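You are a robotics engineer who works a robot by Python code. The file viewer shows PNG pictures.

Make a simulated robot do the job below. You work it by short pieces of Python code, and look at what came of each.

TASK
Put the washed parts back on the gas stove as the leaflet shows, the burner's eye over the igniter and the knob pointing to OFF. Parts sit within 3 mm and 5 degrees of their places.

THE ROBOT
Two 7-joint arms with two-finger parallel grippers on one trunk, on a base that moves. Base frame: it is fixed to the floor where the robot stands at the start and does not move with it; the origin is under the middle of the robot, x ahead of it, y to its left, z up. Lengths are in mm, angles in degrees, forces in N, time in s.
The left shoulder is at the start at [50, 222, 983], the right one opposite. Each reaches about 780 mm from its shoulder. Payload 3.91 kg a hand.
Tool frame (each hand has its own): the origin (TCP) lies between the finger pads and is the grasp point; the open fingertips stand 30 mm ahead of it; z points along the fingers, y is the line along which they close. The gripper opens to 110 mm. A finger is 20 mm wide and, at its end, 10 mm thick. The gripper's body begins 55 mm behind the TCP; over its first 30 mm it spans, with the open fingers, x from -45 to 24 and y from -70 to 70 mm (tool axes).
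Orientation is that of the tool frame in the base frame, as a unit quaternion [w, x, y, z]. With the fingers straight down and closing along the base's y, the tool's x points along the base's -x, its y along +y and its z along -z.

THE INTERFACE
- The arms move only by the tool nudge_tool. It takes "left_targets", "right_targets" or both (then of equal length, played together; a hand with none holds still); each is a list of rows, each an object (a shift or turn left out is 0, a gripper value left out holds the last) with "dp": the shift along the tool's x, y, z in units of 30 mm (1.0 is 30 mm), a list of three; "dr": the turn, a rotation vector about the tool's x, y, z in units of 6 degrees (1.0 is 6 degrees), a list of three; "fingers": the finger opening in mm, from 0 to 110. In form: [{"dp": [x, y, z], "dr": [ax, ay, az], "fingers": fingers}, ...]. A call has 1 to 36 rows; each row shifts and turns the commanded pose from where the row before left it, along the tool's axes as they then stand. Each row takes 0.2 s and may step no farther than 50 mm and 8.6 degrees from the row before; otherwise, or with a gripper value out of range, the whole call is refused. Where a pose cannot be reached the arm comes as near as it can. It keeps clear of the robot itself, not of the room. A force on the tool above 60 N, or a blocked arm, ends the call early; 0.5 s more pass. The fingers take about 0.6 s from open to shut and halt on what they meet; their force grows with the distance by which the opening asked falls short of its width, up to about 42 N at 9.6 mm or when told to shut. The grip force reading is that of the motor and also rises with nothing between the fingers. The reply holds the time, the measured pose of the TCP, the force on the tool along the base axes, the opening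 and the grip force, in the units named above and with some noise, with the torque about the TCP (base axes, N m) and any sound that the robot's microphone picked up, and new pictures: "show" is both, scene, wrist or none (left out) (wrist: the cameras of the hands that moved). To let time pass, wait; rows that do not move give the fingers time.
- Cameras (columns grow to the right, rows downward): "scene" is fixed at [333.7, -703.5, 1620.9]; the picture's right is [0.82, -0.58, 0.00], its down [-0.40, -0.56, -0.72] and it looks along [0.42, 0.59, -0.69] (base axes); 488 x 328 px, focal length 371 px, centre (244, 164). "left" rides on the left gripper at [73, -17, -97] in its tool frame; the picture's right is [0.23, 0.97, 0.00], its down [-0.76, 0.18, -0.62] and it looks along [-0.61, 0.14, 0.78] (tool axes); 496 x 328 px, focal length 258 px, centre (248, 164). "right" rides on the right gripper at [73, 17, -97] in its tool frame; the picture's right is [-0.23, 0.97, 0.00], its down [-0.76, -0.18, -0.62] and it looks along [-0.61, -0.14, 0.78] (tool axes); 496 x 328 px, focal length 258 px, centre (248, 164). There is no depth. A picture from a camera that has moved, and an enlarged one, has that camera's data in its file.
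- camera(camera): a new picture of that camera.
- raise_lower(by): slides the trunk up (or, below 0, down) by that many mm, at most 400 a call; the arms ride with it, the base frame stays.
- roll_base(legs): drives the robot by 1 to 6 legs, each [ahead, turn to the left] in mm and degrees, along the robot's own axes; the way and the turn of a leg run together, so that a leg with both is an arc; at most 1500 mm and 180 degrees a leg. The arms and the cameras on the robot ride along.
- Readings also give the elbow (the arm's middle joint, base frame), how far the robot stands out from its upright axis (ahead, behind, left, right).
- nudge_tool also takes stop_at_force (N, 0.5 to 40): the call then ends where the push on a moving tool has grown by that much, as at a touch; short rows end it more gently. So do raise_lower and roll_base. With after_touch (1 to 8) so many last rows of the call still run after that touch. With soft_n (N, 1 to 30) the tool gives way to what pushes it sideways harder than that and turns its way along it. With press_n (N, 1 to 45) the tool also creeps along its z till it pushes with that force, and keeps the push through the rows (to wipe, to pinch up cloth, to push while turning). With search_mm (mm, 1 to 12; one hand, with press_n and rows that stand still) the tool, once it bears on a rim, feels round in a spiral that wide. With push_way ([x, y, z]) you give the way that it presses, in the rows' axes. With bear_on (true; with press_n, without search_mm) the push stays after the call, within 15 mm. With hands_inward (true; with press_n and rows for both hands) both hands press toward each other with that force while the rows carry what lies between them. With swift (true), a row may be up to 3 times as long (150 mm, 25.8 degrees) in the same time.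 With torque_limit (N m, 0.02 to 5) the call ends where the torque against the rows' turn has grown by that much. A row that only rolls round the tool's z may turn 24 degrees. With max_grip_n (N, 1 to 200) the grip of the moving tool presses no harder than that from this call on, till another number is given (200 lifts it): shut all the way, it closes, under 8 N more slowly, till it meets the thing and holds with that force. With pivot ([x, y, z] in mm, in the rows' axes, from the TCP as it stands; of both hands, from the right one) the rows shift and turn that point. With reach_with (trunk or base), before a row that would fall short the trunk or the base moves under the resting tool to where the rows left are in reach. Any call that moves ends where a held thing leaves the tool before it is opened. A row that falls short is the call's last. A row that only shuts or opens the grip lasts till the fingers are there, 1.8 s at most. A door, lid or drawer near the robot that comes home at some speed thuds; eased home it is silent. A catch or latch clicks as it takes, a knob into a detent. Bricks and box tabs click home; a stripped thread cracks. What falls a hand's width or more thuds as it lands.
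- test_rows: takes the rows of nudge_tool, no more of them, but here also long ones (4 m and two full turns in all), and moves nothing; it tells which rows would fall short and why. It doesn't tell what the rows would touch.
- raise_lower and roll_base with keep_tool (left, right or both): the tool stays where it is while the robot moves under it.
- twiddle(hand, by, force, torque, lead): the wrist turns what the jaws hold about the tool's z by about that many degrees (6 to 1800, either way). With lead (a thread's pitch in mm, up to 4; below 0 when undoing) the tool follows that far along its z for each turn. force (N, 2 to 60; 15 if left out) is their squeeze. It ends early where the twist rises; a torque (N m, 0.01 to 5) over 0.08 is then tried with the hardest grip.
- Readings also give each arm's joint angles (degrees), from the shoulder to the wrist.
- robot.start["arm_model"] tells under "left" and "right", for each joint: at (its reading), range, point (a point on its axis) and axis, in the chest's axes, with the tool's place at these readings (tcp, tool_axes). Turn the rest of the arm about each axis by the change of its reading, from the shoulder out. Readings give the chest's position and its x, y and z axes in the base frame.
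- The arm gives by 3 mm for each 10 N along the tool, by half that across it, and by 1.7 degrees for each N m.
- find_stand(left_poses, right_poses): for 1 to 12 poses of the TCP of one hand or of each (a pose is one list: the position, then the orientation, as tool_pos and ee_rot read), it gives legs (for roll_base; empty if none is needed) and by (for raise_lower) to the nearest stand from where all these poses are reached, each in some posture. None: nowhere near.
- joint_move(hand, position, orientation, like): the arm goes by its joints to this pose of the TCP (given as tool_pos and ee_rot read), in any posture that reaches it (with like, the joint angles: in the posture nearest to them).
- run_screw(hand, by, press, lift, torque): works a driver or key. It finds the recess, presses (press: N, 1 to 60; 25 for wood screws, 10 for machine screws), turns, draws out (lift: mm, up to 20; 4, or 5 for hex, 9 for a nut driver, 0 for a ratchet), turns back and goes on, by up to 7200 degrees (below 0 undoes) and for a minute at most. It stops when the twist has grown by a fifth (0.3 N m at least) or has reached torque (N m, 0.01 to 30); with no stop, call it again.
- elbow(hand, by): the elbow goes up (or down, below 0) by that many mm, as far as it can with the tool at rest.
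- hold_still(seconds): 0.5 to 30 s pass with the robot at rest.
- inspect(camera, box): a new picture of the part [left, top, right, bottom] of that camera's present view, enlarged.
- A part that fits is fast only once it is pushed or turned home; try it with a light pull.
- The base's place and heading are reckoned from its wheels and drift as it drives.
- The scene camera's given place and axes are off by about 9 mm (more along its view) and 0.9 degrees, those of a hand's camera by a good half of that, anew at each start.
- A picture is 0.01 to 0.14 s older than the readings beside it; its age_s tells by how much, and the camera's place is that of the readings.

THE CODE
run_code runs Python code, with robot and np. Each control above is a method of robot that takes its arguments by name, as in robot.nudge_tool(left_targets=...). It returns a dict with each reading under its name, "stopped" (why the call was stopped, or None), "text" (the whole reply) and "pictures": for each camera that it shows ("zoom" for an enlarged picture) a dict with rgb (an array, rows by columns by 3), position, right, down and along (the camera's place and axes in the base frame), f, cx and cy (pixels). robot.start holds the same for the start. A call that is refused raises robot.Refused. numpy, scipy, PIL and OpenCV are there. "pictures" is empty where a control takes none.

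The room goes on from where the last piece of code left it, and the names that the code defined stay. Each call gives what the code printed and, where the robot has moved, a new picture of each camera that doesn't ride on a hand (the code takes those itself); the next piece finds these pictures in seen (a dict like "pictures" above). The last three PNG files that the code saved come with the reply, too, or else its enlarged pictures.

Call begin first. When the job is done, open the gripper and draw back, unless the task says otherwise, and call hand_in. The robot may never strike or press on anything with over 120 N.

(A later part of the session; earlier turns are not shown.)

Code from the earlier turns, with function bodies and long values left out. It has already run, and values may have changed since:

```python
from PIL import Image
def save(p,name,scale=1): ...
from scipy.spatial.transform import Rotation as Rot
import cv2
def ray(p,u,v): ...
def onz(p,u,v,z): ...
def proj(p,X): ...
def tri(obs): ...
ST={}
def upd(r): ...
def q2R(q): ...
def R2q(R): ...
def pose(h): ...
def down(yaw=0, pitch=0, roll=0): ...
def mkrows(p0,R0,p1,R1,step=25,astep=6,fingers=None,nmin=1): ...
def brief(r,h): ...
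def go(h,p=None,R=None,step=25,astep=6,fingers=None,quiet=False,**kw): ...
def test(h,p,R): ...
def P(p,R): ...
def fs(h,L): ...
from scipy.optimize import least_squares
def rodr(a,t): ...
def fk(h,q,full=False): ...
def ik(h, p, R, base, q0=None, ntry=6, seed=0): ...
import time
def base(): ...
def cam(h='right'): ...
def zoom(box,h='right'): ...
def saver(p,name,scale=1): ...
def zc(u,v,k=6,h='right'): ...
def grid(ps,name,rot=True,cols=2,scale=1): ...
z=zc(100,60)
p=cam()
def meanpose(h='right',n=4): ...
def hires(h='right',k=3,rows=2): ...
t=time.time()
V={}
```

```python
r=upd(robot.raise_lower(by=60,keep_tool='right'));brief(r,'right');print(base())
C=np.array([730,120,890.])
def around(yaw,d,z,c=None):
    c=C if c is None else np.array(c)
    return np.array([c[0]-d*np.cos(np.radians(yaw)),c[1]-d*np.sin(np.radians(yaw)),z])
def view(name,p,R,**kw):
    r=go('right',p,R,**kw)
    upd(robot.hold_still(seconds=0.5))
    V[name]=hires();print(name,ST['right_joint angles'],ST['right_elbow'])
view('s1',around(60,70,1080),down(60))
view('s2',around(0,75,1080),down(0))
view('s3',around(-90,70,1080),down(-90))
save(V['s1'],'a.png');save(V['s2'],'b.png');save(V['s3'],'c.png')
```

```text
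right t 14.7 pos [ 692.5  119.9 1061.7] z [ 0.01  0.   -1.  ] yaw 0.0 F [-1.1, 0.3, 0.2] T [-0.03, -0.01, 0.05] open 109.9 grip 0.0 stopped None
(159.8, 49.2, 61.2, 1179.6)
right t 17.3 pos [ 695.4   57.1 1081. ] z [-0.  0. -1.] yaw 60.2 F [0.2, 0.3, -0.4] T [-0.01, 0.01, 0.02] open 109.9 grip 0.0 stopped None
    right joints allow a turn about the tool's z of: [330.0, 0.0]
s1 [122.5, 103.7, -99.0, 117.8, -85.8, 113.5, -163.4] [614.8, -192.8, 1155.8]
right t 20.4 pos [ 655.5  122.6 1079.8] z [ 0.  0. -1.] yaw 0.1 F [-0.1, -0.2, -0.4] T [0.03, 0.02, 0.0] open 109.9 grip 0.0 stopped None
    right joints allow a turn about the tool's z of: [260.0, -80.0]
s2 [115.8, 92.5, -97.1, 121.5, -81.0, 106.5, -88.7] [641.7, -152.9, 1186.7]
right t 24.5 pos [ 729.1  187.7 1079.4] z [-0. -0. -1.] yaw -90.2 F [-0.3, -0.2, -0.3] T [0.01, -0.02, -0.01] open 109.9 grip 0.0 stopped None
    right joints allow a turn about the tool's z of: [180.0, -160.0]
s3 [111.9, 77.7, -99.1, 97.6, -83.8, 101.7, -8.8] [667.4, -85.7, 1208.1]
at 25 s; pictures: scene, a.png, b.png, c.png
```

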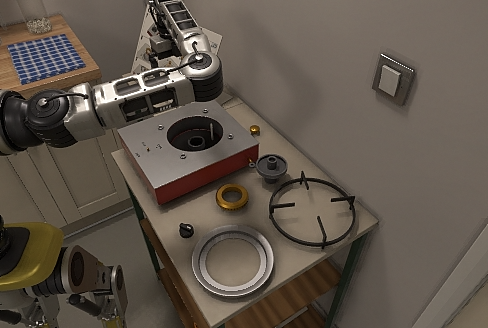

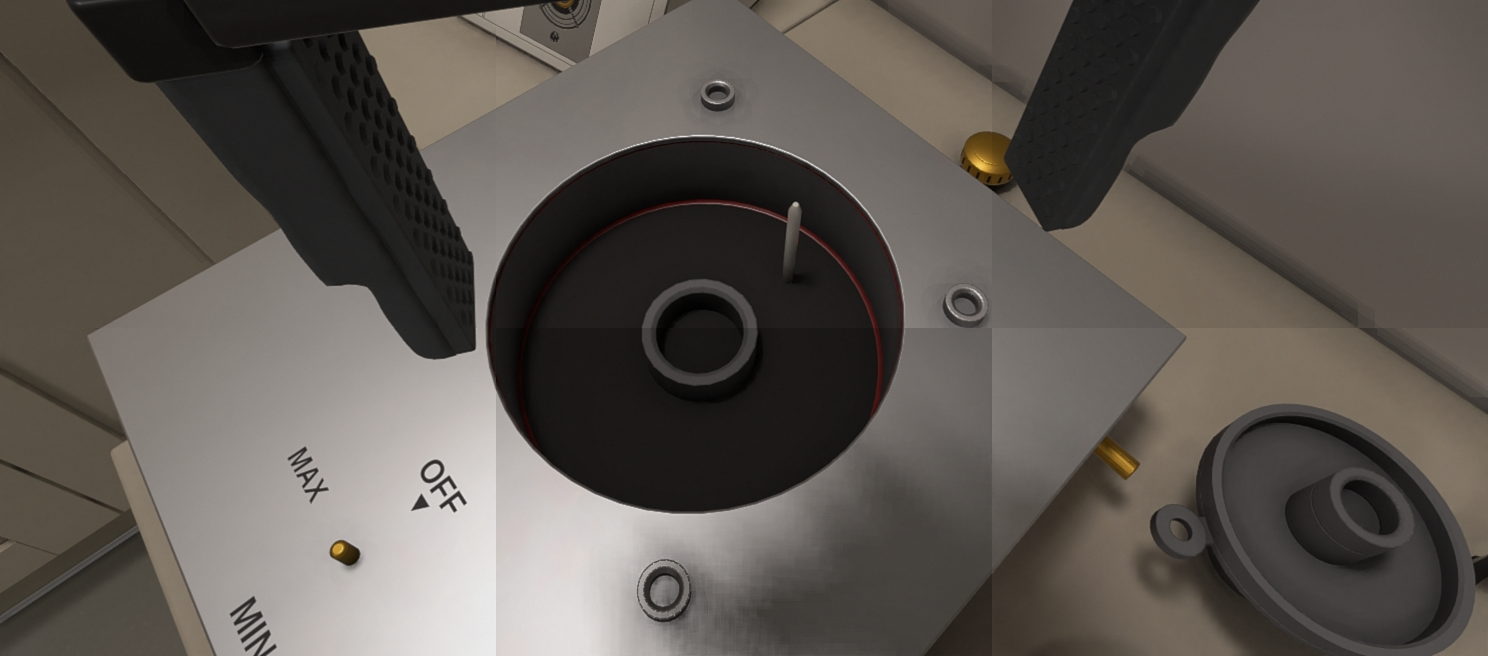

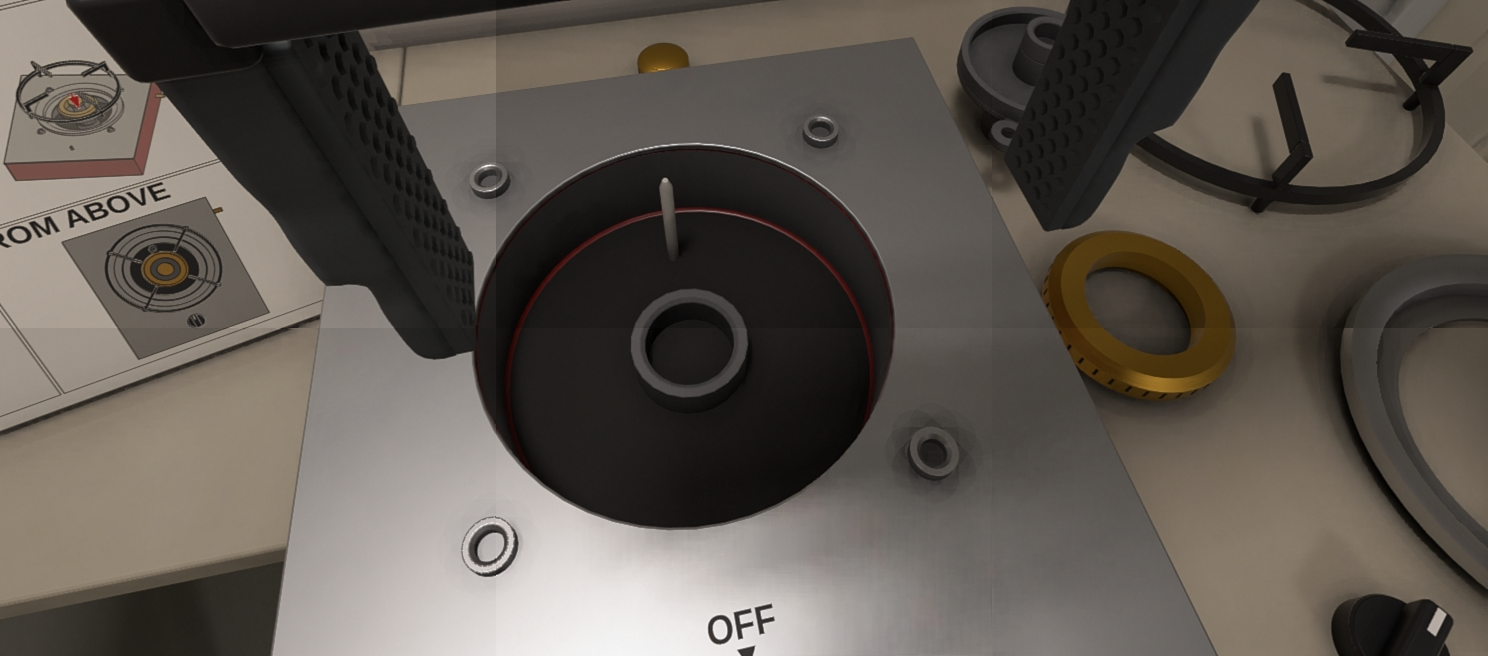

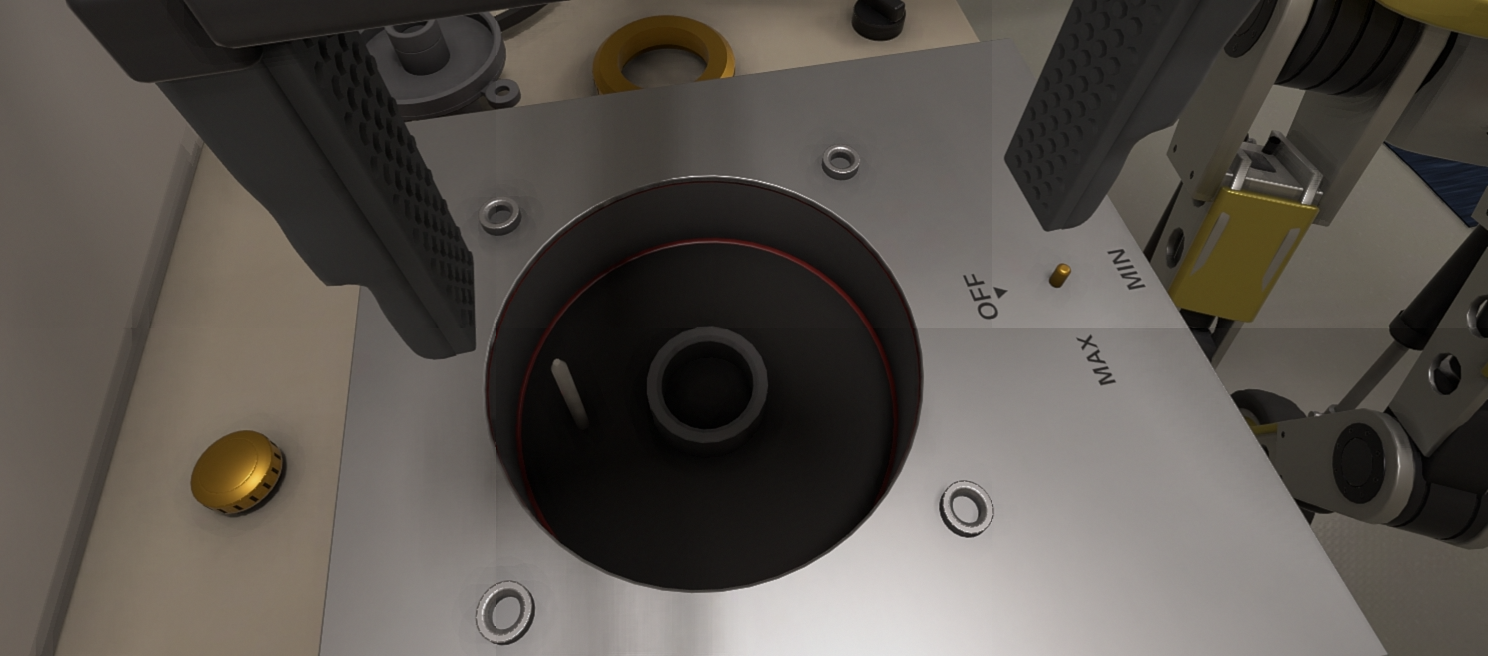

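```python
view('s4',around(-170,65,1080),down(-170))
go('right',around(-90,70,1080),down(-90),quiet=True)
view('s5',around(-45,50,985),down(-45))
view('s6',around(0,-10,1050),down(0,-22))
save(V['s4'],'a.png');save(V['s5'],'b.png');save(V['s6'],'c.png')
```

```text
right t 28.1 pos [ 793.8  132.9 1080.7] z [ 0.  0. -1.] yaw -170.1 F [-0.4, 0.4, 0.5] T [0.01, 0.03, 0.02] open 109.9 grip 0.1 stopped None
    right joints allow a turn about the tool's z of: [110.0, -220.0]
s4 [109.9, 83.6, -96.4, 87.9, -88.3, 103.5, 55.5] [658.7, -112.9, 1201.2]
right t 33.8 pos [694.9 155.9 983.2] z [-0.01  0.   -1.  ] yaw -44.9 F [-0.8, 0.0, -0.5] T [-0.01, 0.02, -0.02] open 109.9 grip 0.2 stopped None
    right joints allow a turn about the tool's z of: [220.0, -120.0]
s5 [93.3, 87.7, -95.8, 112.1, -90.5, 87.5, -49.4] [653.4, -129.6, 1186.0]
right t 36.5 pos [ 740.8  120.6 1052.9] z [-0.37  0.   -0.93] yaw 0.0 F [0.3, 0.0, -0.5] T [0.0, -0.01, 0.0] open 109.9 grip 0.1 stopped None
    right joints allow a turn about the tool's z of: [280.0, -50.0]
s6 [95.7, 85.6, -88.2, 86.2, -70.0, 107.1, -114.0] [658.3, -121.9, 1191.1]
at 37 s; pictures: scene, a.png, b.png, c.png
```

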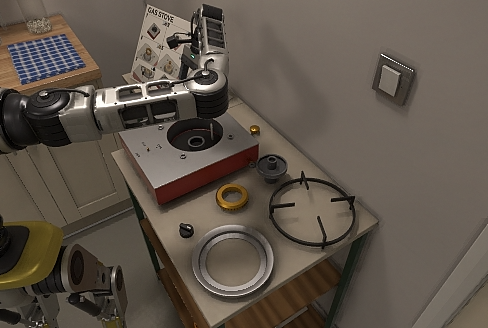

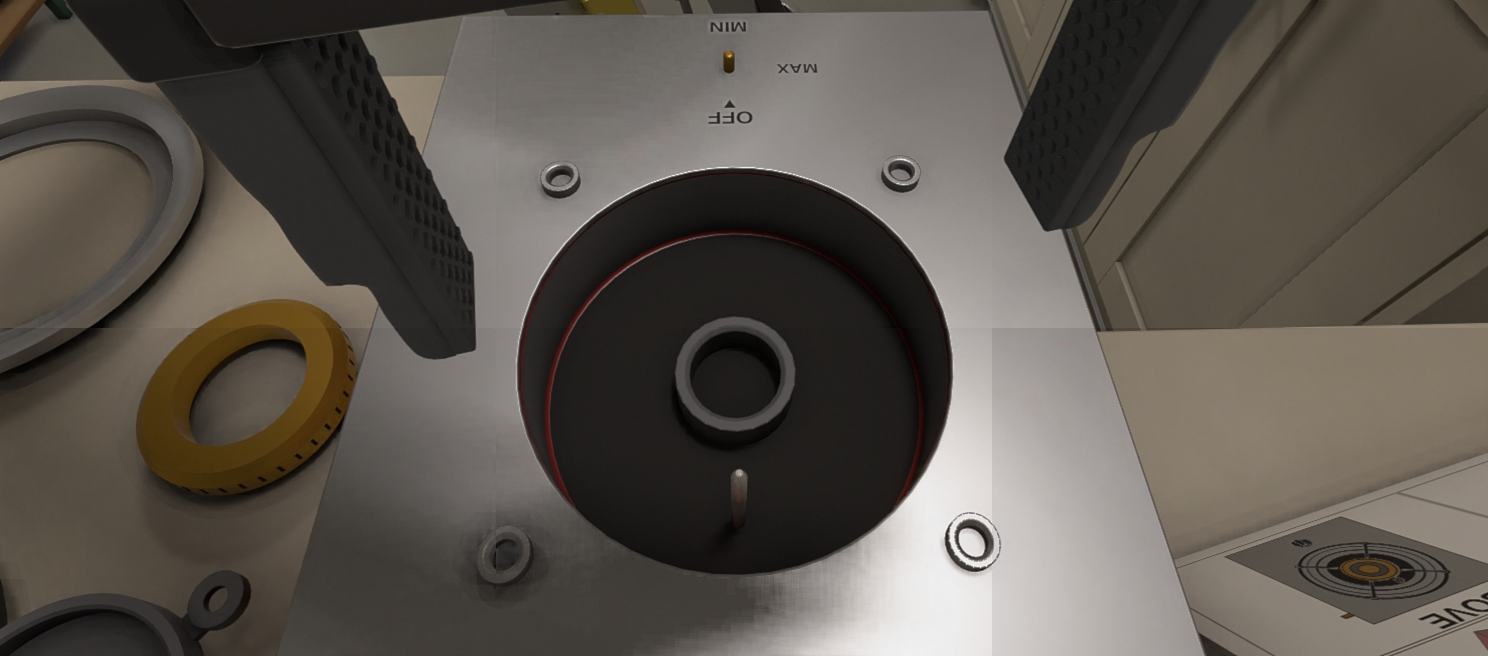

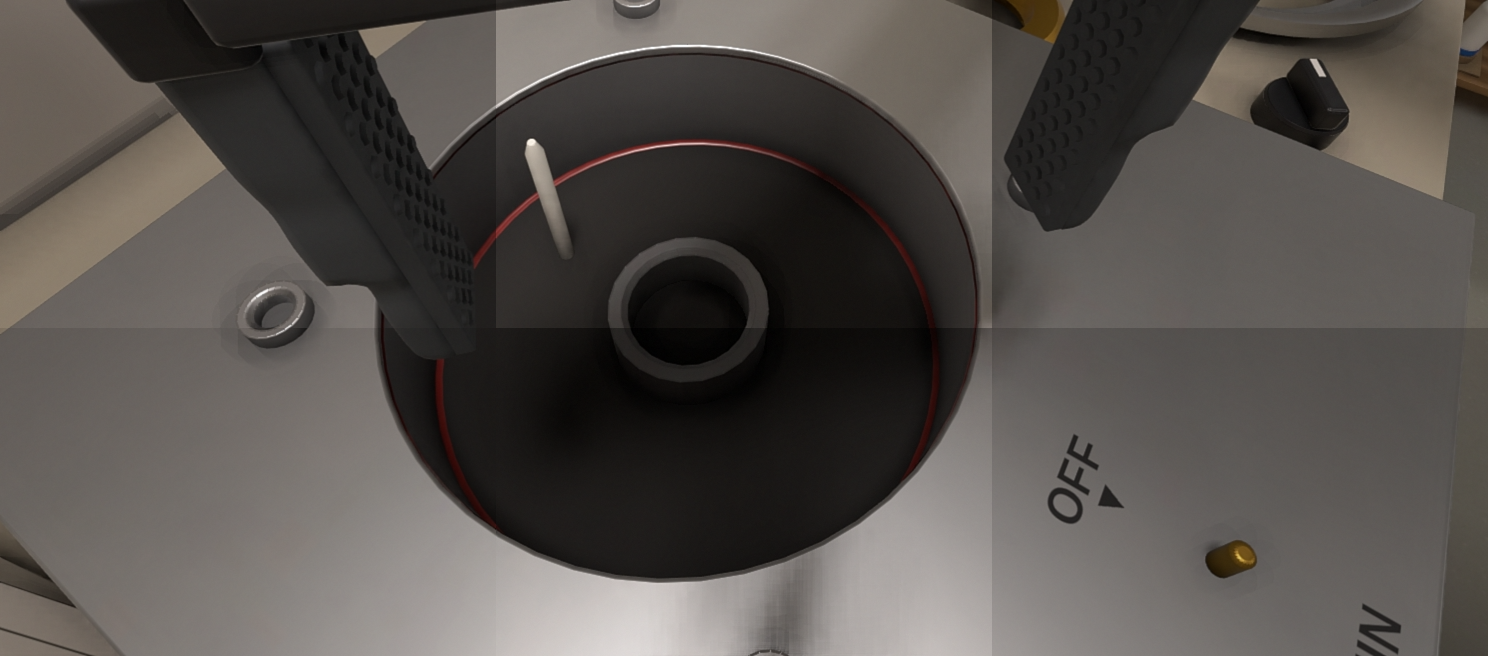

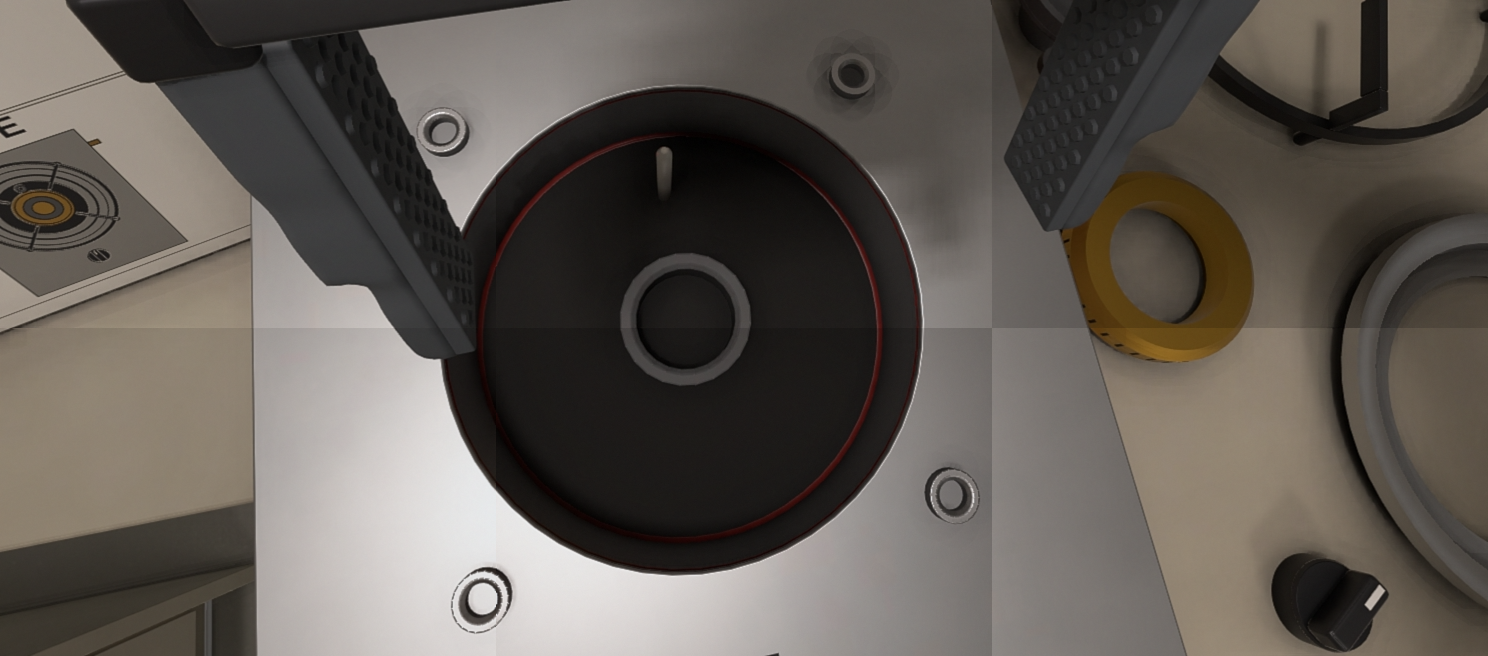

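```python
OBS={
's0':dict(FR=(842,167),NR=(981,553),ign=(670,229),soc=(698,410),cFR=(939,65)),
's1':dict(FL=(717,92),FR=(966,302),NR=(663,590),ign=(795,204),soc=(699,332),sp=(340,549),cNL=(88,336),cFR=(1187,337),tt=(411,511)),
's2':dict(FL=(489,177),FR=(821,128),NL=(489,546),NR=(934,452),ign=(665,181),soc=(689,343),cFR=(912,38)),
's3':dict(FR=(499,213),NR=(841,159),FL=(504,612),NL=(967,507),ign=(556,361),soc=(707,384),sp=(1064,268),tt=(1007,293),cNR=(1008,39)),
's4':dict(NR=(560,176),NL=(901,171),FR=(503,554),FL=(974,541),ign=(739,473),soc=(735,374),sp=(729,54),tt=(729,99),cNR=(464,16),cNL=(988,11)),
's5':dict(FL=(274,310),ign=(531,143),soc=(688,309),sp=(1242,553),tt=(1124,507),cNR=(1475,213)),
's6':dict(FL=(441,130),FR=(852,74),NL=(480,601),NR=(953,496),ign=(664,151),soc=(685,319))}
# nominal camera in the tool frame (upright-rotated picture)
def toolcam(p):
    tp,tR=p['tool']
    return tR.inv().apply(p['position']-tp),np.array([tR.inv().apply(p[k]) for k in('right','down','along')])
print(toolcam(V['s2']))
CAL=np.zeros(7)
def cc(p,cal=None):
    cal=CAL if cal is None else cal
    q=dict(p);tp,tR=p['tool']
    dR=tR*Rot.from_rotvec(np.radians(cal[3:6]))*tR.inv()
    q['position']=np.array(p['position'])+tR.apply(cal[:3])
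    for k in('right','down','along'):q[k]=dR.apply(p[k])
    q['f']=p['f']*(1+cal[6]/100)
    return q
names=sorted({n for o in OBS.values() for n in o})
X0={n:tri([(V[v],*o[n]) for v,o in OBS.items() if n in o]) for n in names}
for n in names:print(n,*X0[n])
def res(x,fixf=True):
    cal=x[:7];X=x[7:].reshape(-1,3);out=[]
    for v,o in OBS.items():
        q=cc(V[v],cal)
        for n,uv in o.items(): out+=list(proj(q,X[names.index(n)])-np.array(uv))
    return np.r_[out,cal[:3]/5,cal[3:6]/0.5,cal[6]*(100 if fixf else .5)]
for ff in (False,True):
    s=least_squares(res,np.r_[np.zeros(7),np.array([X0[n][0] for n in names]).ravel()],args=(ff,))
    print(s.x[:7],'rms',np.sqrt(np.mean(s.fun[:-7]**2)),'sd',np.sqrt(np.diag(np.linalg.inv(s.jac.T@s.jac)))[:7])
CAL=s.x[:7];F=dict(zip(names,s.x[7:].reshape(-1,3)))
for n in names:print(n,F[n])
for v,o in OBS.items():
    q=cc(V[v]);print(v,{n:tuple((proj(q,F[n])-uv).round(1).tolist()) for n,uv in o.items()})
```

```text
(array([ 74.77,  16.85, -99.3 ]), array([[ 0.23, -0.97,  0.  ],
       [ 0.76,  0.18,  0.62],
       [-0.61, -0.14,  0.78]]))
FL [811.74 203.24 903.92] [1.39 1.36 2.9  3.74 4.81 4.47]
FR [807.21  50.94 905.66] [1.44 1.16 1.4  2.5  3.42 2.89]
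NL [659.55 208.06 904.3 ] [1.95 2.79 2.95 4.98]
NR [655.23  55.39 905.29] [1.84 1.67 2.05 3.01 3.53 4.81]
cFR [862.82 -17.88 898.55] [0.64 0.25 0.4 ]
cNL [547.46 279.4  899.07] [1.09 1.09]
cNR [541.46  -2.56 901.73] [0.74 2.7  3.28]
ign [787.92 127.3  910.55] [2.34 1.41 0.8  2.4  4.21 4.31 3.77]
soc [733.31 129.26 864.54] [2.46 0.79 0.64 2.33 3.13 3.34 4.26]
sp [586.62 134.69 910.91] [2.88 1.61 2.46 1.04]
tt [607.32 134.1  900.28] [2.62 1.22 2.09 0.73]
[ 8.45  7.61 -6.81  0.5   0.31  0.47  0.5 ] rms 0.993324184395684 sd [0.66 0.66 0.95 0.07 0.07 0.26 0.33]
[ 8.42  7.44 -6.77  0.5   0.27  0.45  0.  ] rms 1.0062416609763338 sd [0.66 0.65 0.95 0.07 0.07 0.26 0.01]
FL [818.01 209.74 891.72]
FR [812.4   46.25 891.55]
NL [654.29 215.45 891.49]
NR [648.52  51.82 891.27]
cFR [871.77 -27.42 884.19]
cNL [535.35 290.31 885.64]
cNR [526.32 -13.22 887.91]
ign [792.14 128.77 898.64]
soc [733.39 130.83 848.71]
sp [576.21 135.68 897.68]
tt [598.72 134.94 886.51]
s0 {'FR': (-0.1, 1.3), 'NR': (0.2, 1.9), 'ign': (-0.2, 0.7), 'soc': (-0.8, 0.9), 'cFR': (0.3, 1.1)}
s1 {'FL': (0.5, -1.2), 'FR': (0.6, -1.5), 'NR': (0.5, -2.4), 'ign': (0.5, -1.4), 'soc': (0.8, -1.6), 'sp': (-1.0, -0.9), 'cNL': (-1.0, -0.9), 'cFR': (0.6, -1.3), 'tt': (0.2, -0.9)}
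s2 {'FL': (-0.2, 0.9), 'FR': (-0.2, 0.4), 'NL': (-0.5, -0.6), 'NR': (0.4, -0.0), 'ign': (0.1, -0.4), 'soc': (0.8, -0.2), 'cFR': (0.5, 0.6)}
s3 {'FR': (-0.9, 1.0), 'NR': (0.2, 0.6), 'FL': (-1.4, 0.1), 'NL': (1.1, 0.4), 'ign': (-0.3, 1.1), 'soc': (0.2, 0.4), 'sp': (-0.5, -0.3), 'tt': (0.6, -3.2), 'cNR': (2.2, -1.5)}
s4 {'NR': (-0.7, 1.2), 'NL': (-0.4, 0.3), 'FR': (-0.5, -0.6), 'FL': (-1.4, -1.4), 'ign': (-1.3, -1.1), 'soc': (-0.5, -0.7), 'sp': (-1.8, 1.6), 'tt': (-0.9, 1.8), 'cNR': (0.3, 1.3), 'cNL': (-1.3, 1.5)}
s5 {'FL': (-1.2, 1.4), 'ign': (0.2, 1.0), 'soc': (0.2, 1.0), 'sp': (0.3, 0.3), 'tt': (-0.3, 1.5), 'cNR': (-0.6, -0.2)}
s6 {'FL': (1.8, -0.2), 'FR': (1.1, 0.3), 'NL': (0.7, -0.2), 'NR': (1.7, 0.2), 'ign': (0.7, -0.9), 'soc': (1.3, -1.0)}
at 37 s; pictures: none, as the robot has not moved
```

```python
from PIL import ImageDraw
for v in V: print(v,toolcam(V[v])[0], np.degrees(Rot.from_matrix(toolcam(V[v])[1]@toolcam(V['s2'])[1].T).as_rotvec()))
for cal in (np.zeros(7),CAL):
    q=cc(V['s2'],cal);tp,tR=q['tool']
    print([proj(q,tp+tR.apply([x,y,30])).round(0).tolist() for y in(55,-55) for x in(10,-10)])
def overlay(p,polys,name,box=None,scale=1,gain=1.0,pts=()):
    q=cc(p) if 'tool' in p else p
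    im=Image.fromarray(np.clip(np.asarray(p['rgb'],float)*gain,0,255).astype('uint8'))
    if box is None: box=(0,0,im.width,im.height)
    box=[int(b) for b in box]
    im=im.crop(box);im=im.resize((int(im.width*scale),int(im.height*scale)),Image.LANCZOS)
    d=ImageDraw.Draw(im)
    cols=['lime','cyan','magenta','yellow','red','orange']
    for k,pl in enumerate(polys):
        uv=(proj(q,np.array(pl))-box[:2])*scale-0.5
        for a in uv: d.ellipse([a[0]-.8,a[1]-.8,a[0]+.8,a[1]+.8],fill=cols[k%6])
    for X in pts:
        a=(proj(q,X)-box[:2])*scale-0.5
        d.line([a[0]-6,a[1],a[0]+6,a[1]],fill='red');d.line([a[0],a[1]-6,a[0],a[1]+6],fill='red')
    if name: im.save(name)
    return im
def circ(c,r,n=48,R=None):
    t=np.linspace(0,2*np.pi,n,endpoint=False);P_=np.c_[r*np.cos(t),r*np.sin(t),0*t]
    if R is not None:P_=R.apply(P_)
    return np.array(c,float)+P_
tp,tR=V['s2']['tool']
fp=[[tp+tR.apply([x,y,z]) for z in np.arange(-30,31,5)] for y in(55,-55) for x in(10,-10)]
overlay(V['s2'],fp,'a.png',gain=1.8)
```

```text
s0 [ 74.11  15.5  -98.6 ] [-0.06  0.07  0.17]
s1 [ 73.7   19.19 -98.29] [ 0.06 -0.24  0.06]
s2 [ 74.77  16.85 -99.3 ] [-0. -0. -0.]
s3 [ 72.72  15.88 -98.56] [-0.12 -0.02  0.05]
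s4 [ 73.43  17.27 -97.63] [-0.17 -0.06  0.07]
s5 [ 72.8   15.15 -98.65] [-0.05  0.07  0.08]
s6 [ 75.12  17.41 -97.02] [ 0.01 -0.02  0.15]
[[447.0, 383.0], [447.0, 285.0], [1028.0, 259.0], [985.0, 180.0]]
[[488.0, 346.0], [484.0, 257.0], [1023.0, 233.0], [983.0, 161.0]]
at 37 s; pictures: a.png
```

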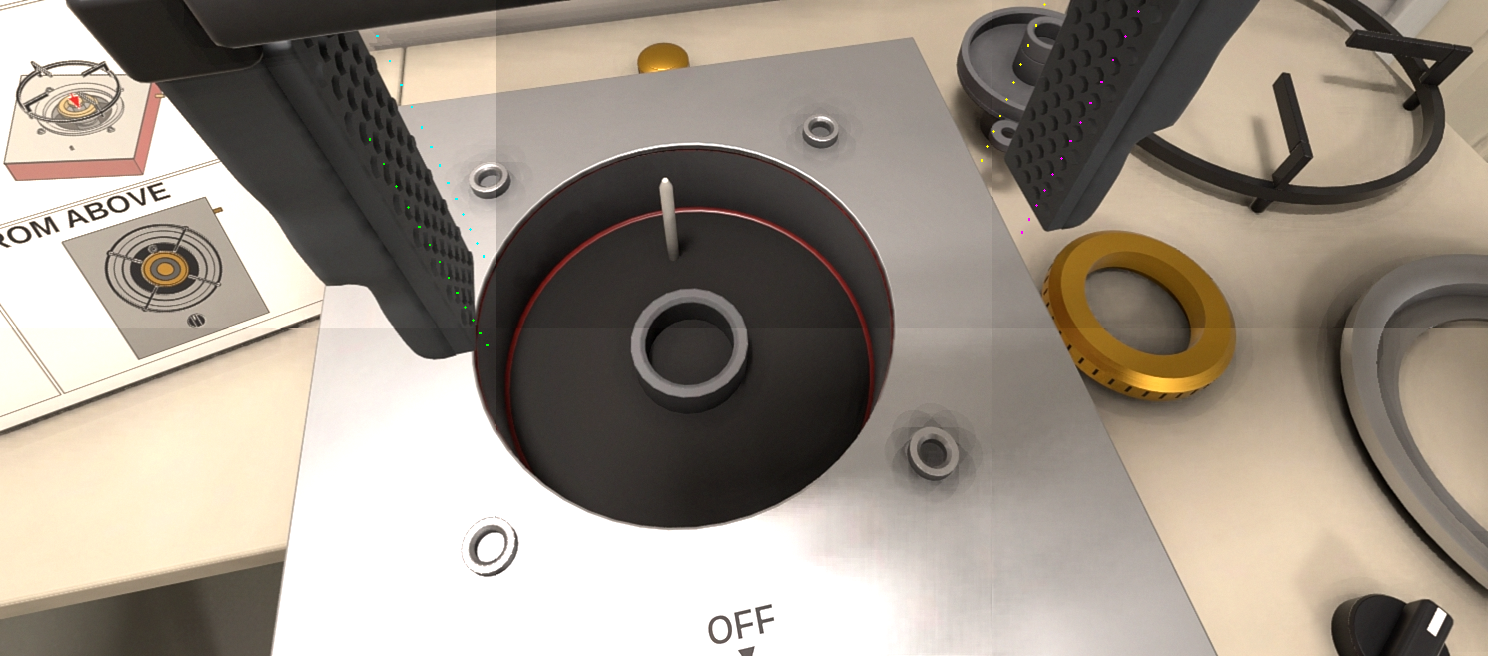

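```python
NOMP=np.array([73,17,-97.]);NOMA=np.mean([toolcam(V[v])[1] for v in V],0)
U,_,Wt=np.linalg.svd(NOMA);NOMA=U@Wt
def fromtool(p):
    q=dict(p);tp,tR=p['tool'];q['position']=tp+tR.apply(NOMP)
    for i,k in enumerate(('right','down','along')):q[k]=tR.apply(NOMA[i])
    return q
Vk=V.copy()
V={k:fromtool(v) for k,v in Vk.items()}
s=least_squares(res,np.r_[np.zeros(7),np.array([X0[n][0] for n in names]).ravel()],args=(True,))
print('from tool',s.x[:7],'rms',np.sqrt(np.mean(s.fun[:-7]**2)))
V=Vk
view('s7',[640,-30,1080],down(0))
view('s8',[620,250,1080],down(0))
view('s9',[560,130,1000],down(0))
save(V['s7'],'a.png');save(V['s8'],'b.png');save(V['s9'],'c.png')
for v in ('s7','s8','s9'): print(v,toolcam(V[v])[0],{n:proj(cc(V[v]),F[n]).round(0).tolist() for n in names})
```

```text
from tool [ 5.71  5.97 -2.07  0.57  0.67 -0.23 -0.  ] rms 0.9871337195983628
right t 39.0 pos [ 637.4  -29.6 1080.8] z [-0. -0. -1.] yaw -0.1 F [-0.4, 0.7, 0.0] T [0.02, 0.0, 0.04] open 109.9 grip 0.0 stopped None
    right joints allow a turn about the tool's z of: [300.0, -60.0]
s7 [85.3, 128.1, -67.7, 132.3, -75.1, 101.9, -112.5] [513.4, -282.8, 1205.6]
right t 42.4 pos [ 619.2  248.4 1080.3] z [ 0.  0. -1.] yaw 0.3 F [0.5, 0.6, 0.1] T [-0.01, 0.0, -0.01] open 109.9 grip 0.1 stopped None
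    right joints allow a turn about the tool's z of: [240.0, -90.0]
s8 [81.0, 64.8, -62.8, 110.6, -87.0, 109.2, -73.9] [678.6, -16.9, 1174.8]
right t 44.8 pos [555.6 132.  999.3] z [ 0.01  0.   -1.  ] yaw -0.1 F [-0.5, 0.2, 0.4] T [-0.01, -0.02, -0.02] open 109.9 grip 0.0 stopped None
    right joints allow a turn about the tool's z of: [240.0, -100.0]
s9 [66.7, 90.0, -66.2, 141.4, -89.8, 90.3, -67.4] [646.2, -138.7, 1186.8]
s7 [ 75.23  16.06 -97.82] {'FL': [144.0, 205.0], 'FR': [508.0, 152.0], 'NL': [12.0, 602.0], 'NR': [517.0, 499.0], 'cFR': [640.0, 56.0], 'cNL': [-507.0, 1267.0], 'cNR': [781.0, 890.0], 'ign': [319.0, 208.0], 'soc': [348.0, 376.0], 'sp': [223.0, 830.0], 'tt': [256.0, 734.0]}
s8 [ 74.5   17.45 -98.85] {'FL': [734.0, 82.0], 'FR': [1022.0, 43.0], 'NL': [810.0, 370.0], 'NR': [1181.0, 301.0], 'cFR': [1085.0, -30.0], 'cNL': [680.0, 799.0], 'cNR': [1543.0, 573.0], 'ign': [897.0, 83.0], 'soc': [917.0, 229.0], 'sp': [1094.0, 521.0], 'tt': [1055.0, 466.0]}
s9 [ 73.04  16.65 -99.04] {'FL': [457.0, -87.0], 'FR': [792.0, -123.0], 'NL': [447.0, 183.0], 'NR': [900.0, 114.0], 'cFR': [887.0, -183.0], 'cNL': [139.0, 635.0], 'cNR': [1255.0, 384.0], 'ign': [634.0, -92.0], 'soc': [660.0, 74.0], 'sp': [723.0, 327.0], 'tt': [710.0, 280.0]}
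at 45 s; pictures: scene, a.png, b.png, c.png
```

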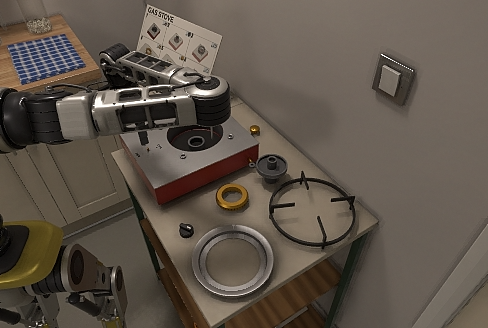

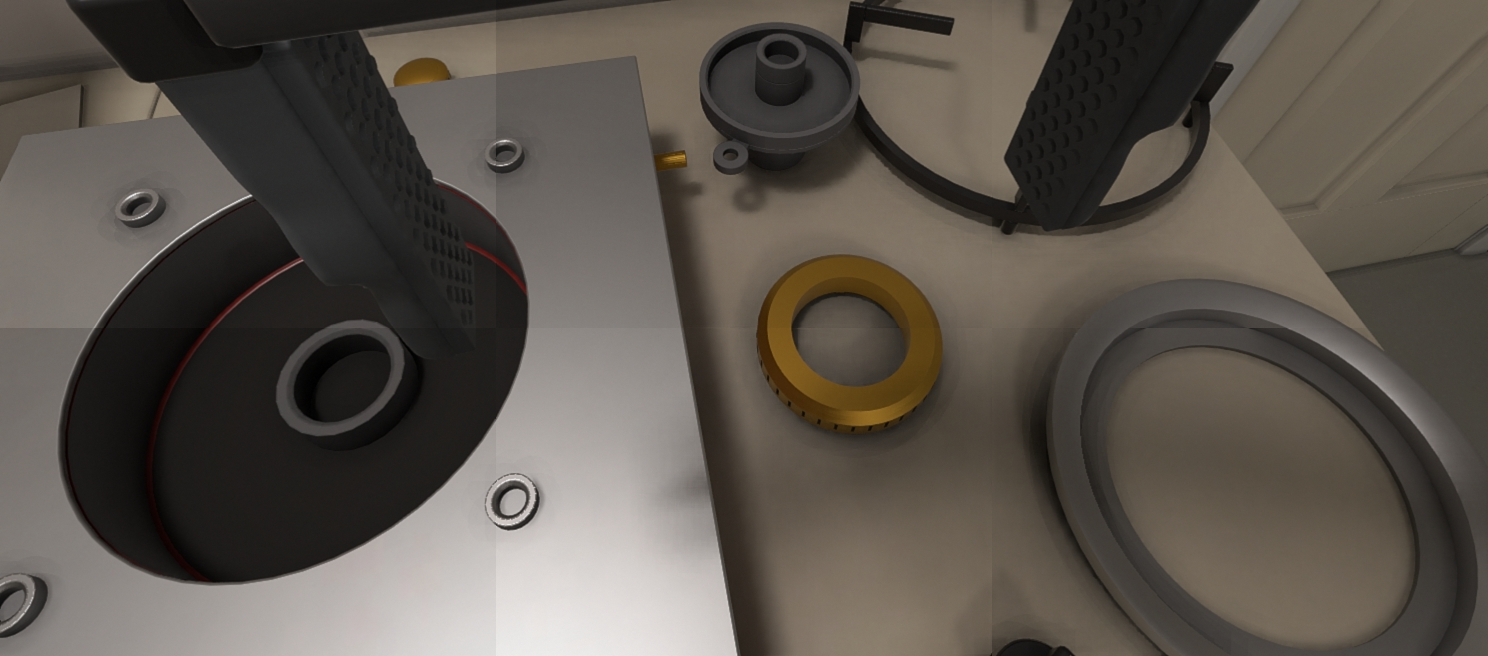

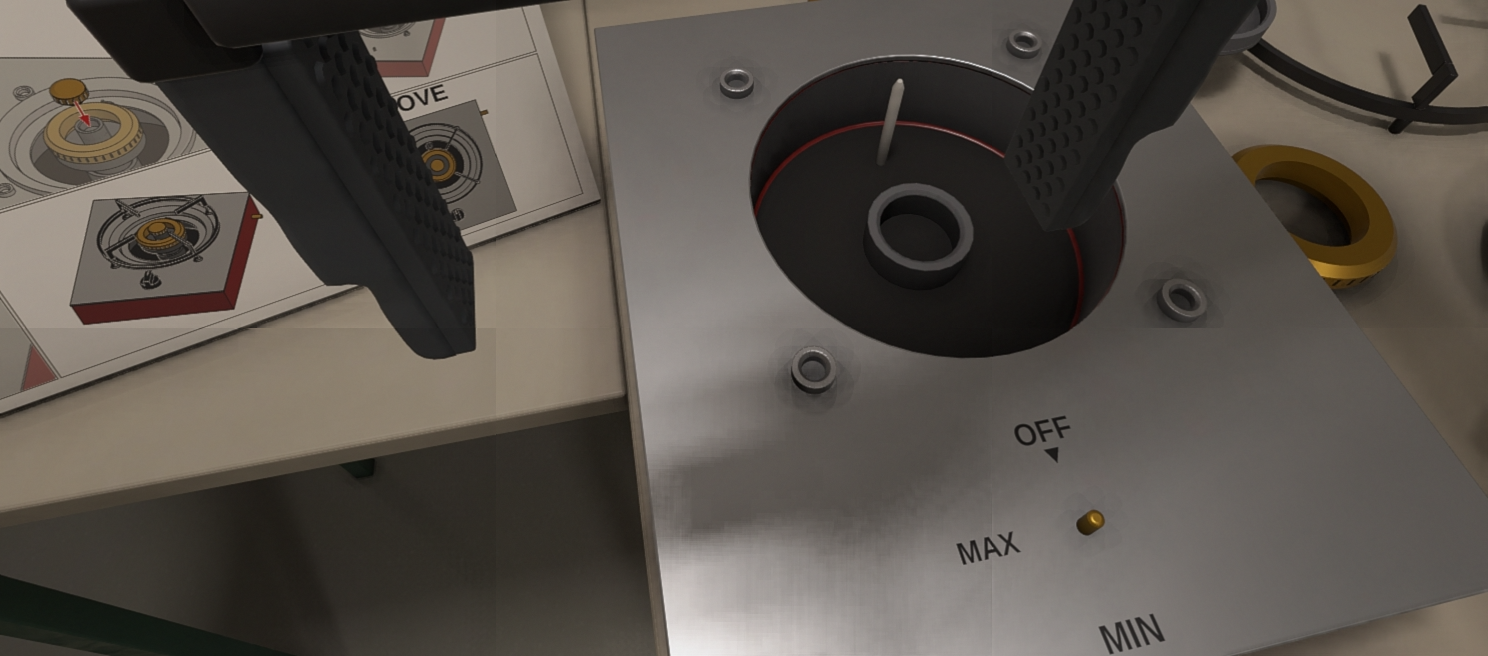

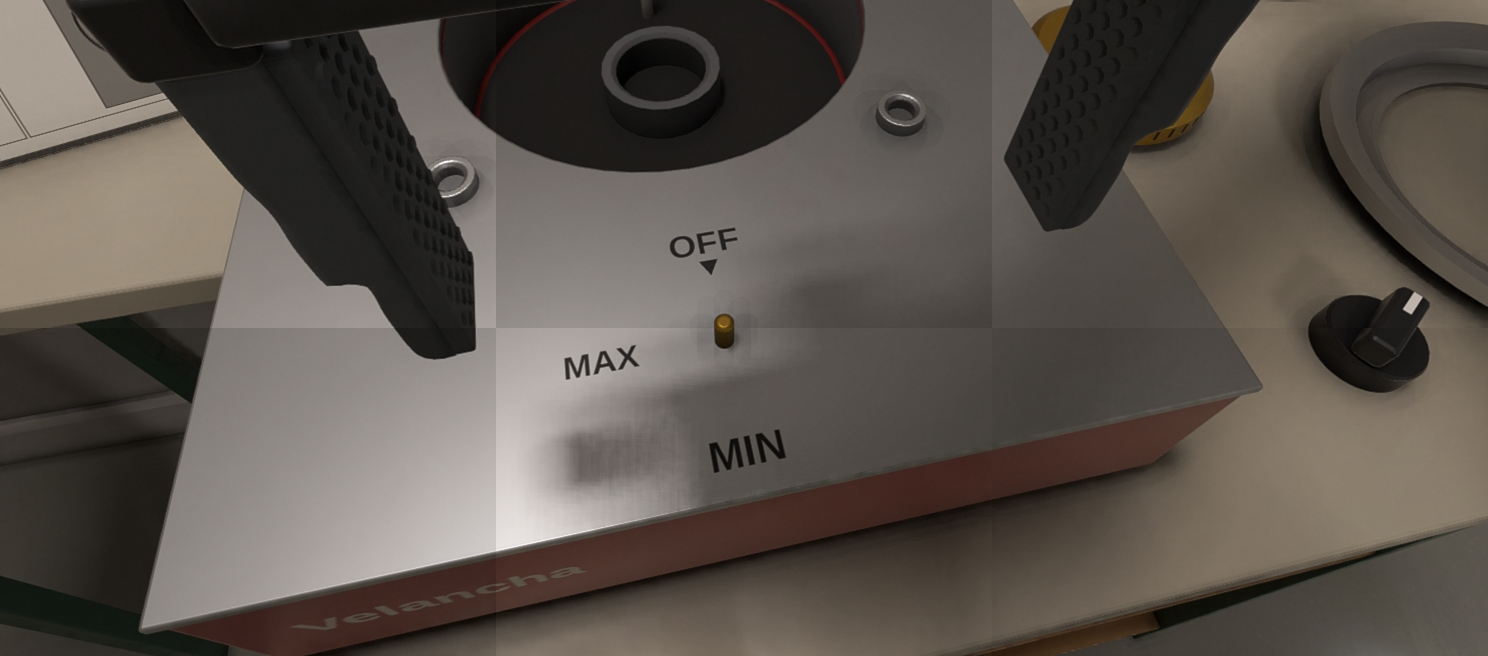

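```python
OBS['s7']=dict(FL=(139,204),FR=(504,153),NR=(512,500),soc=(341,378),cFR=(636,57))
OBS['s8']=dict(FL=(736,80),FR=(1024,41),NL=(813,367),NR=(1184,298),ign=(900,81),soc=(920,227),sp=(1096,518),tt=(1057,463))
OBS['s9']=dict(NL=(452,177),NR=(901,109),soc=(661,67),sp=(724,322),tt=(711,275),cNL=(140,629),cNR=(1262,386))
Vk=V.copy()
for mode in('cam','tool'):
    V=Vk if mode=='cam' else {k:fromtool(v) for k,v in Vk.items()}
    for ff in (False,True):
        s=least_squares(res,np.r_[np.zeros(7),np.array([X0[n][0] for n in names]).ravel()],args=(ff,))
        print(mode,s.x[:7],'rms',np.sqrt(np.mean(s.fun[:-7]**2)))
    Fm=dict(zip(names,s.x[7:].reshape(-1,3)))
    print({n:Fm[n].round(1).tolist() for n in names})
    for v,o in OBS.items():
        q=cc(V[v],s.x[:7]);print(v,np.mean([proj(q,Fm[n])-uv for n,uv in o.items()],0),end=' ')
    q=cc(V['s2'],s.x[:7]);tp,tR=q['tool']
    print([proj(q,tp+tR.apply([x,y,30])).round(0).tolist() for y in(55,-55) for x in(10,-10)])
V=Vk
```

```text
cam [ 7.23  7.85 -5.01  0.57  0.37  0.47  0.65] rms 1.1609565471869443
cam [ 6.14  7.51 -3.51  0.57  0.37  0.45  0.  ] rms 1.2022712534584337
{'FL': [816.9, 208.7, 891.5], 'FR': [811.4, 47.2, 891.4], 'NL': [655.3, 214.0, 891.6], 'NR': [649.6, 52.6, 891.5], 'cFR': [870.2, -25.6, 884.1], 'cNL': [537.7, 288.1, 885.6], 'cNR': [527.3, -14.2, 885.2], 'ign': [791.4, 128.7, 898.4], 'soc': [733.2, 130.9, 849.9], 'sp': [578.2, 135.4, 897.1], 'tt': [600.5, 134.7, 886.3]}
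s0 [0.02 1.73] s1 [ 0.31 -1.6 ] s2 [ 0.18 -0.27] s3 [-0.14 -0.17] s4 [-1.17  0.58] s5 [0.36 0.55] s6 [ 1.55 -0.36] s7 [ 0.64 -1.06] s8 [0.24 0.62] s9 [-1.44  0.57] [[483.0, 348.0], [480.0, 257.0], [1031.0, 233.0], [990.0, 159.0]]
tool [ 3.32  6.93 -0.66  0.5   0.87  0.33 -0.02] rms 1.2901032240513577
tool [ 3.36  6.94 -0.72  0.5   0.87  0.33 -0.  ] rms 1.29009460815937
{'FL': [817.4, 208.9, 887.1], 'FR': [812.1, 48.1, 887.3], 'NL': [656.5, 213.8, 886.9], 'NR': [651.4, 53.1, 887.2], 'cFR': [872.1, -24.2, 878.2], 'cNL': [538.5, 287.9, 880.6], 'cNR': [529.3, -13.8, 880.2], 'ign': [792.0, 129.3, 894.0], 'soc': [734.3, 131.4, 844.9], 'sp': [580.0, 135.5, 892.7], 'tt': [602.2, 134.9, 881.8]}
s0 [1.21 0.21] s1 [ 0.26 -0.75] s2 [-0.49 -0.41] s3 [ 0.07 -1.97] s4 [0.15 1.35] s5 [ 0.5  -0.44] s6 [-0.42  0.22] s7 [0.33 0.8 ] s8 [-0.38  2.21] s9 [-1.07 -0.82] [[474.0, 352.0], [472.0, 256.0], [1048.0, 233.0], [1004.0, 155.0]]
at 45 s; pictures: none, as the robot has not moved
```

```python
CAL=s.x[:7].copy();F=Fm
def cc(p,cal=None):
    cal=CAL if cal is None else cal
    q=dict(p);tp,tR=p['tool']
    dR=Rot.from_rotvec(np.radians(cal[3:6]))
    q['position']=tp+tR.apply(NOMP+cal[:3])
    sg=-1 if p.get('raw') else 1
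    for i,k in enumerate(('right','down','along')):q[k]=tR.apply(dR.apply(NOMA[i]))*(sg if i<2 else 1)
    return q
def T(*obs):
    return tri([(cc(V[v]),u,w) for v,u,w in obs])
print(T(('s7',781,51),('s1',1372,505)),T(('s7',730,155),('s1',1181,529),('s3',503,90),('s4',219,600)))
go('right',[640,100,1050],down(0),quiet=True)
B=np.array([885,-60,870.])
view('b1',around(-20,50,990,B),down(-20))
view('b2',around(-90,60,1000,B),down(-90))
view('b3',around(-20,120,960,B),down(-20,25))
save(V['b1'],'a.png');save(V['b2'],'b.png');save(V['b3'],'c.png')
```

```text
(array([ 857.35, -102.45,  880.78]), array([0.33, 0.33])) (array([813.75, -63.83, 852.24]), array([0.49, 0.7 , 0.99, 0.15]))
right t 49.1 pos [836.3 -41.9 990.1] z [-0.   -0.01 -1.  ] yaw -19.8 F [0.2, -0.3, 0.6] T [0.02, 0.01, 0.02] open 109.9 grip 0.1 stopped None
    right joints allow a turn about the tool's z of: [290.0, -50.0]
b1 [67.1, 106.3, -76.5, 84.7, -83.3, 82.4, -120.5] [605.0, -206.7, 1215.9]
right t 52.4 pos [ 887.4   -0.2 1001.4] z [ 0.    0.01 -1.  ] yaw -90.1 F [0.5, -0.9, -0.2] T [-0.03, -0.01, -0.01] open 109.9 grip 0.0 stopped None
    right joints allow a turn about the tool's z of: [220.0, -110.0]
b2 [65.1, 92.8, -66.0, 67.6, -88.3, 89.5, -53.9] [645.5, -152.1, 1191.7]
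right t 55.9 pos [772.  -16.7 960.2] z [ 0.4  -0.15 -0.91] yaw -19.8 F [-0.4, 0.3, 0.1] T [-0.02, 0.02, 0.0] open 109.9 grip 0.0 stopped None
    right joints allow a turn about the tool's z of: [260.0, -90.0]
b3 [60.7, 114.3, -82.2, 120.8, -116.3, 69.1, -81.8] [578.3, -230.1, 1242.2]
at 56 s; pictures: scene, a.png, b.png, c.png
```

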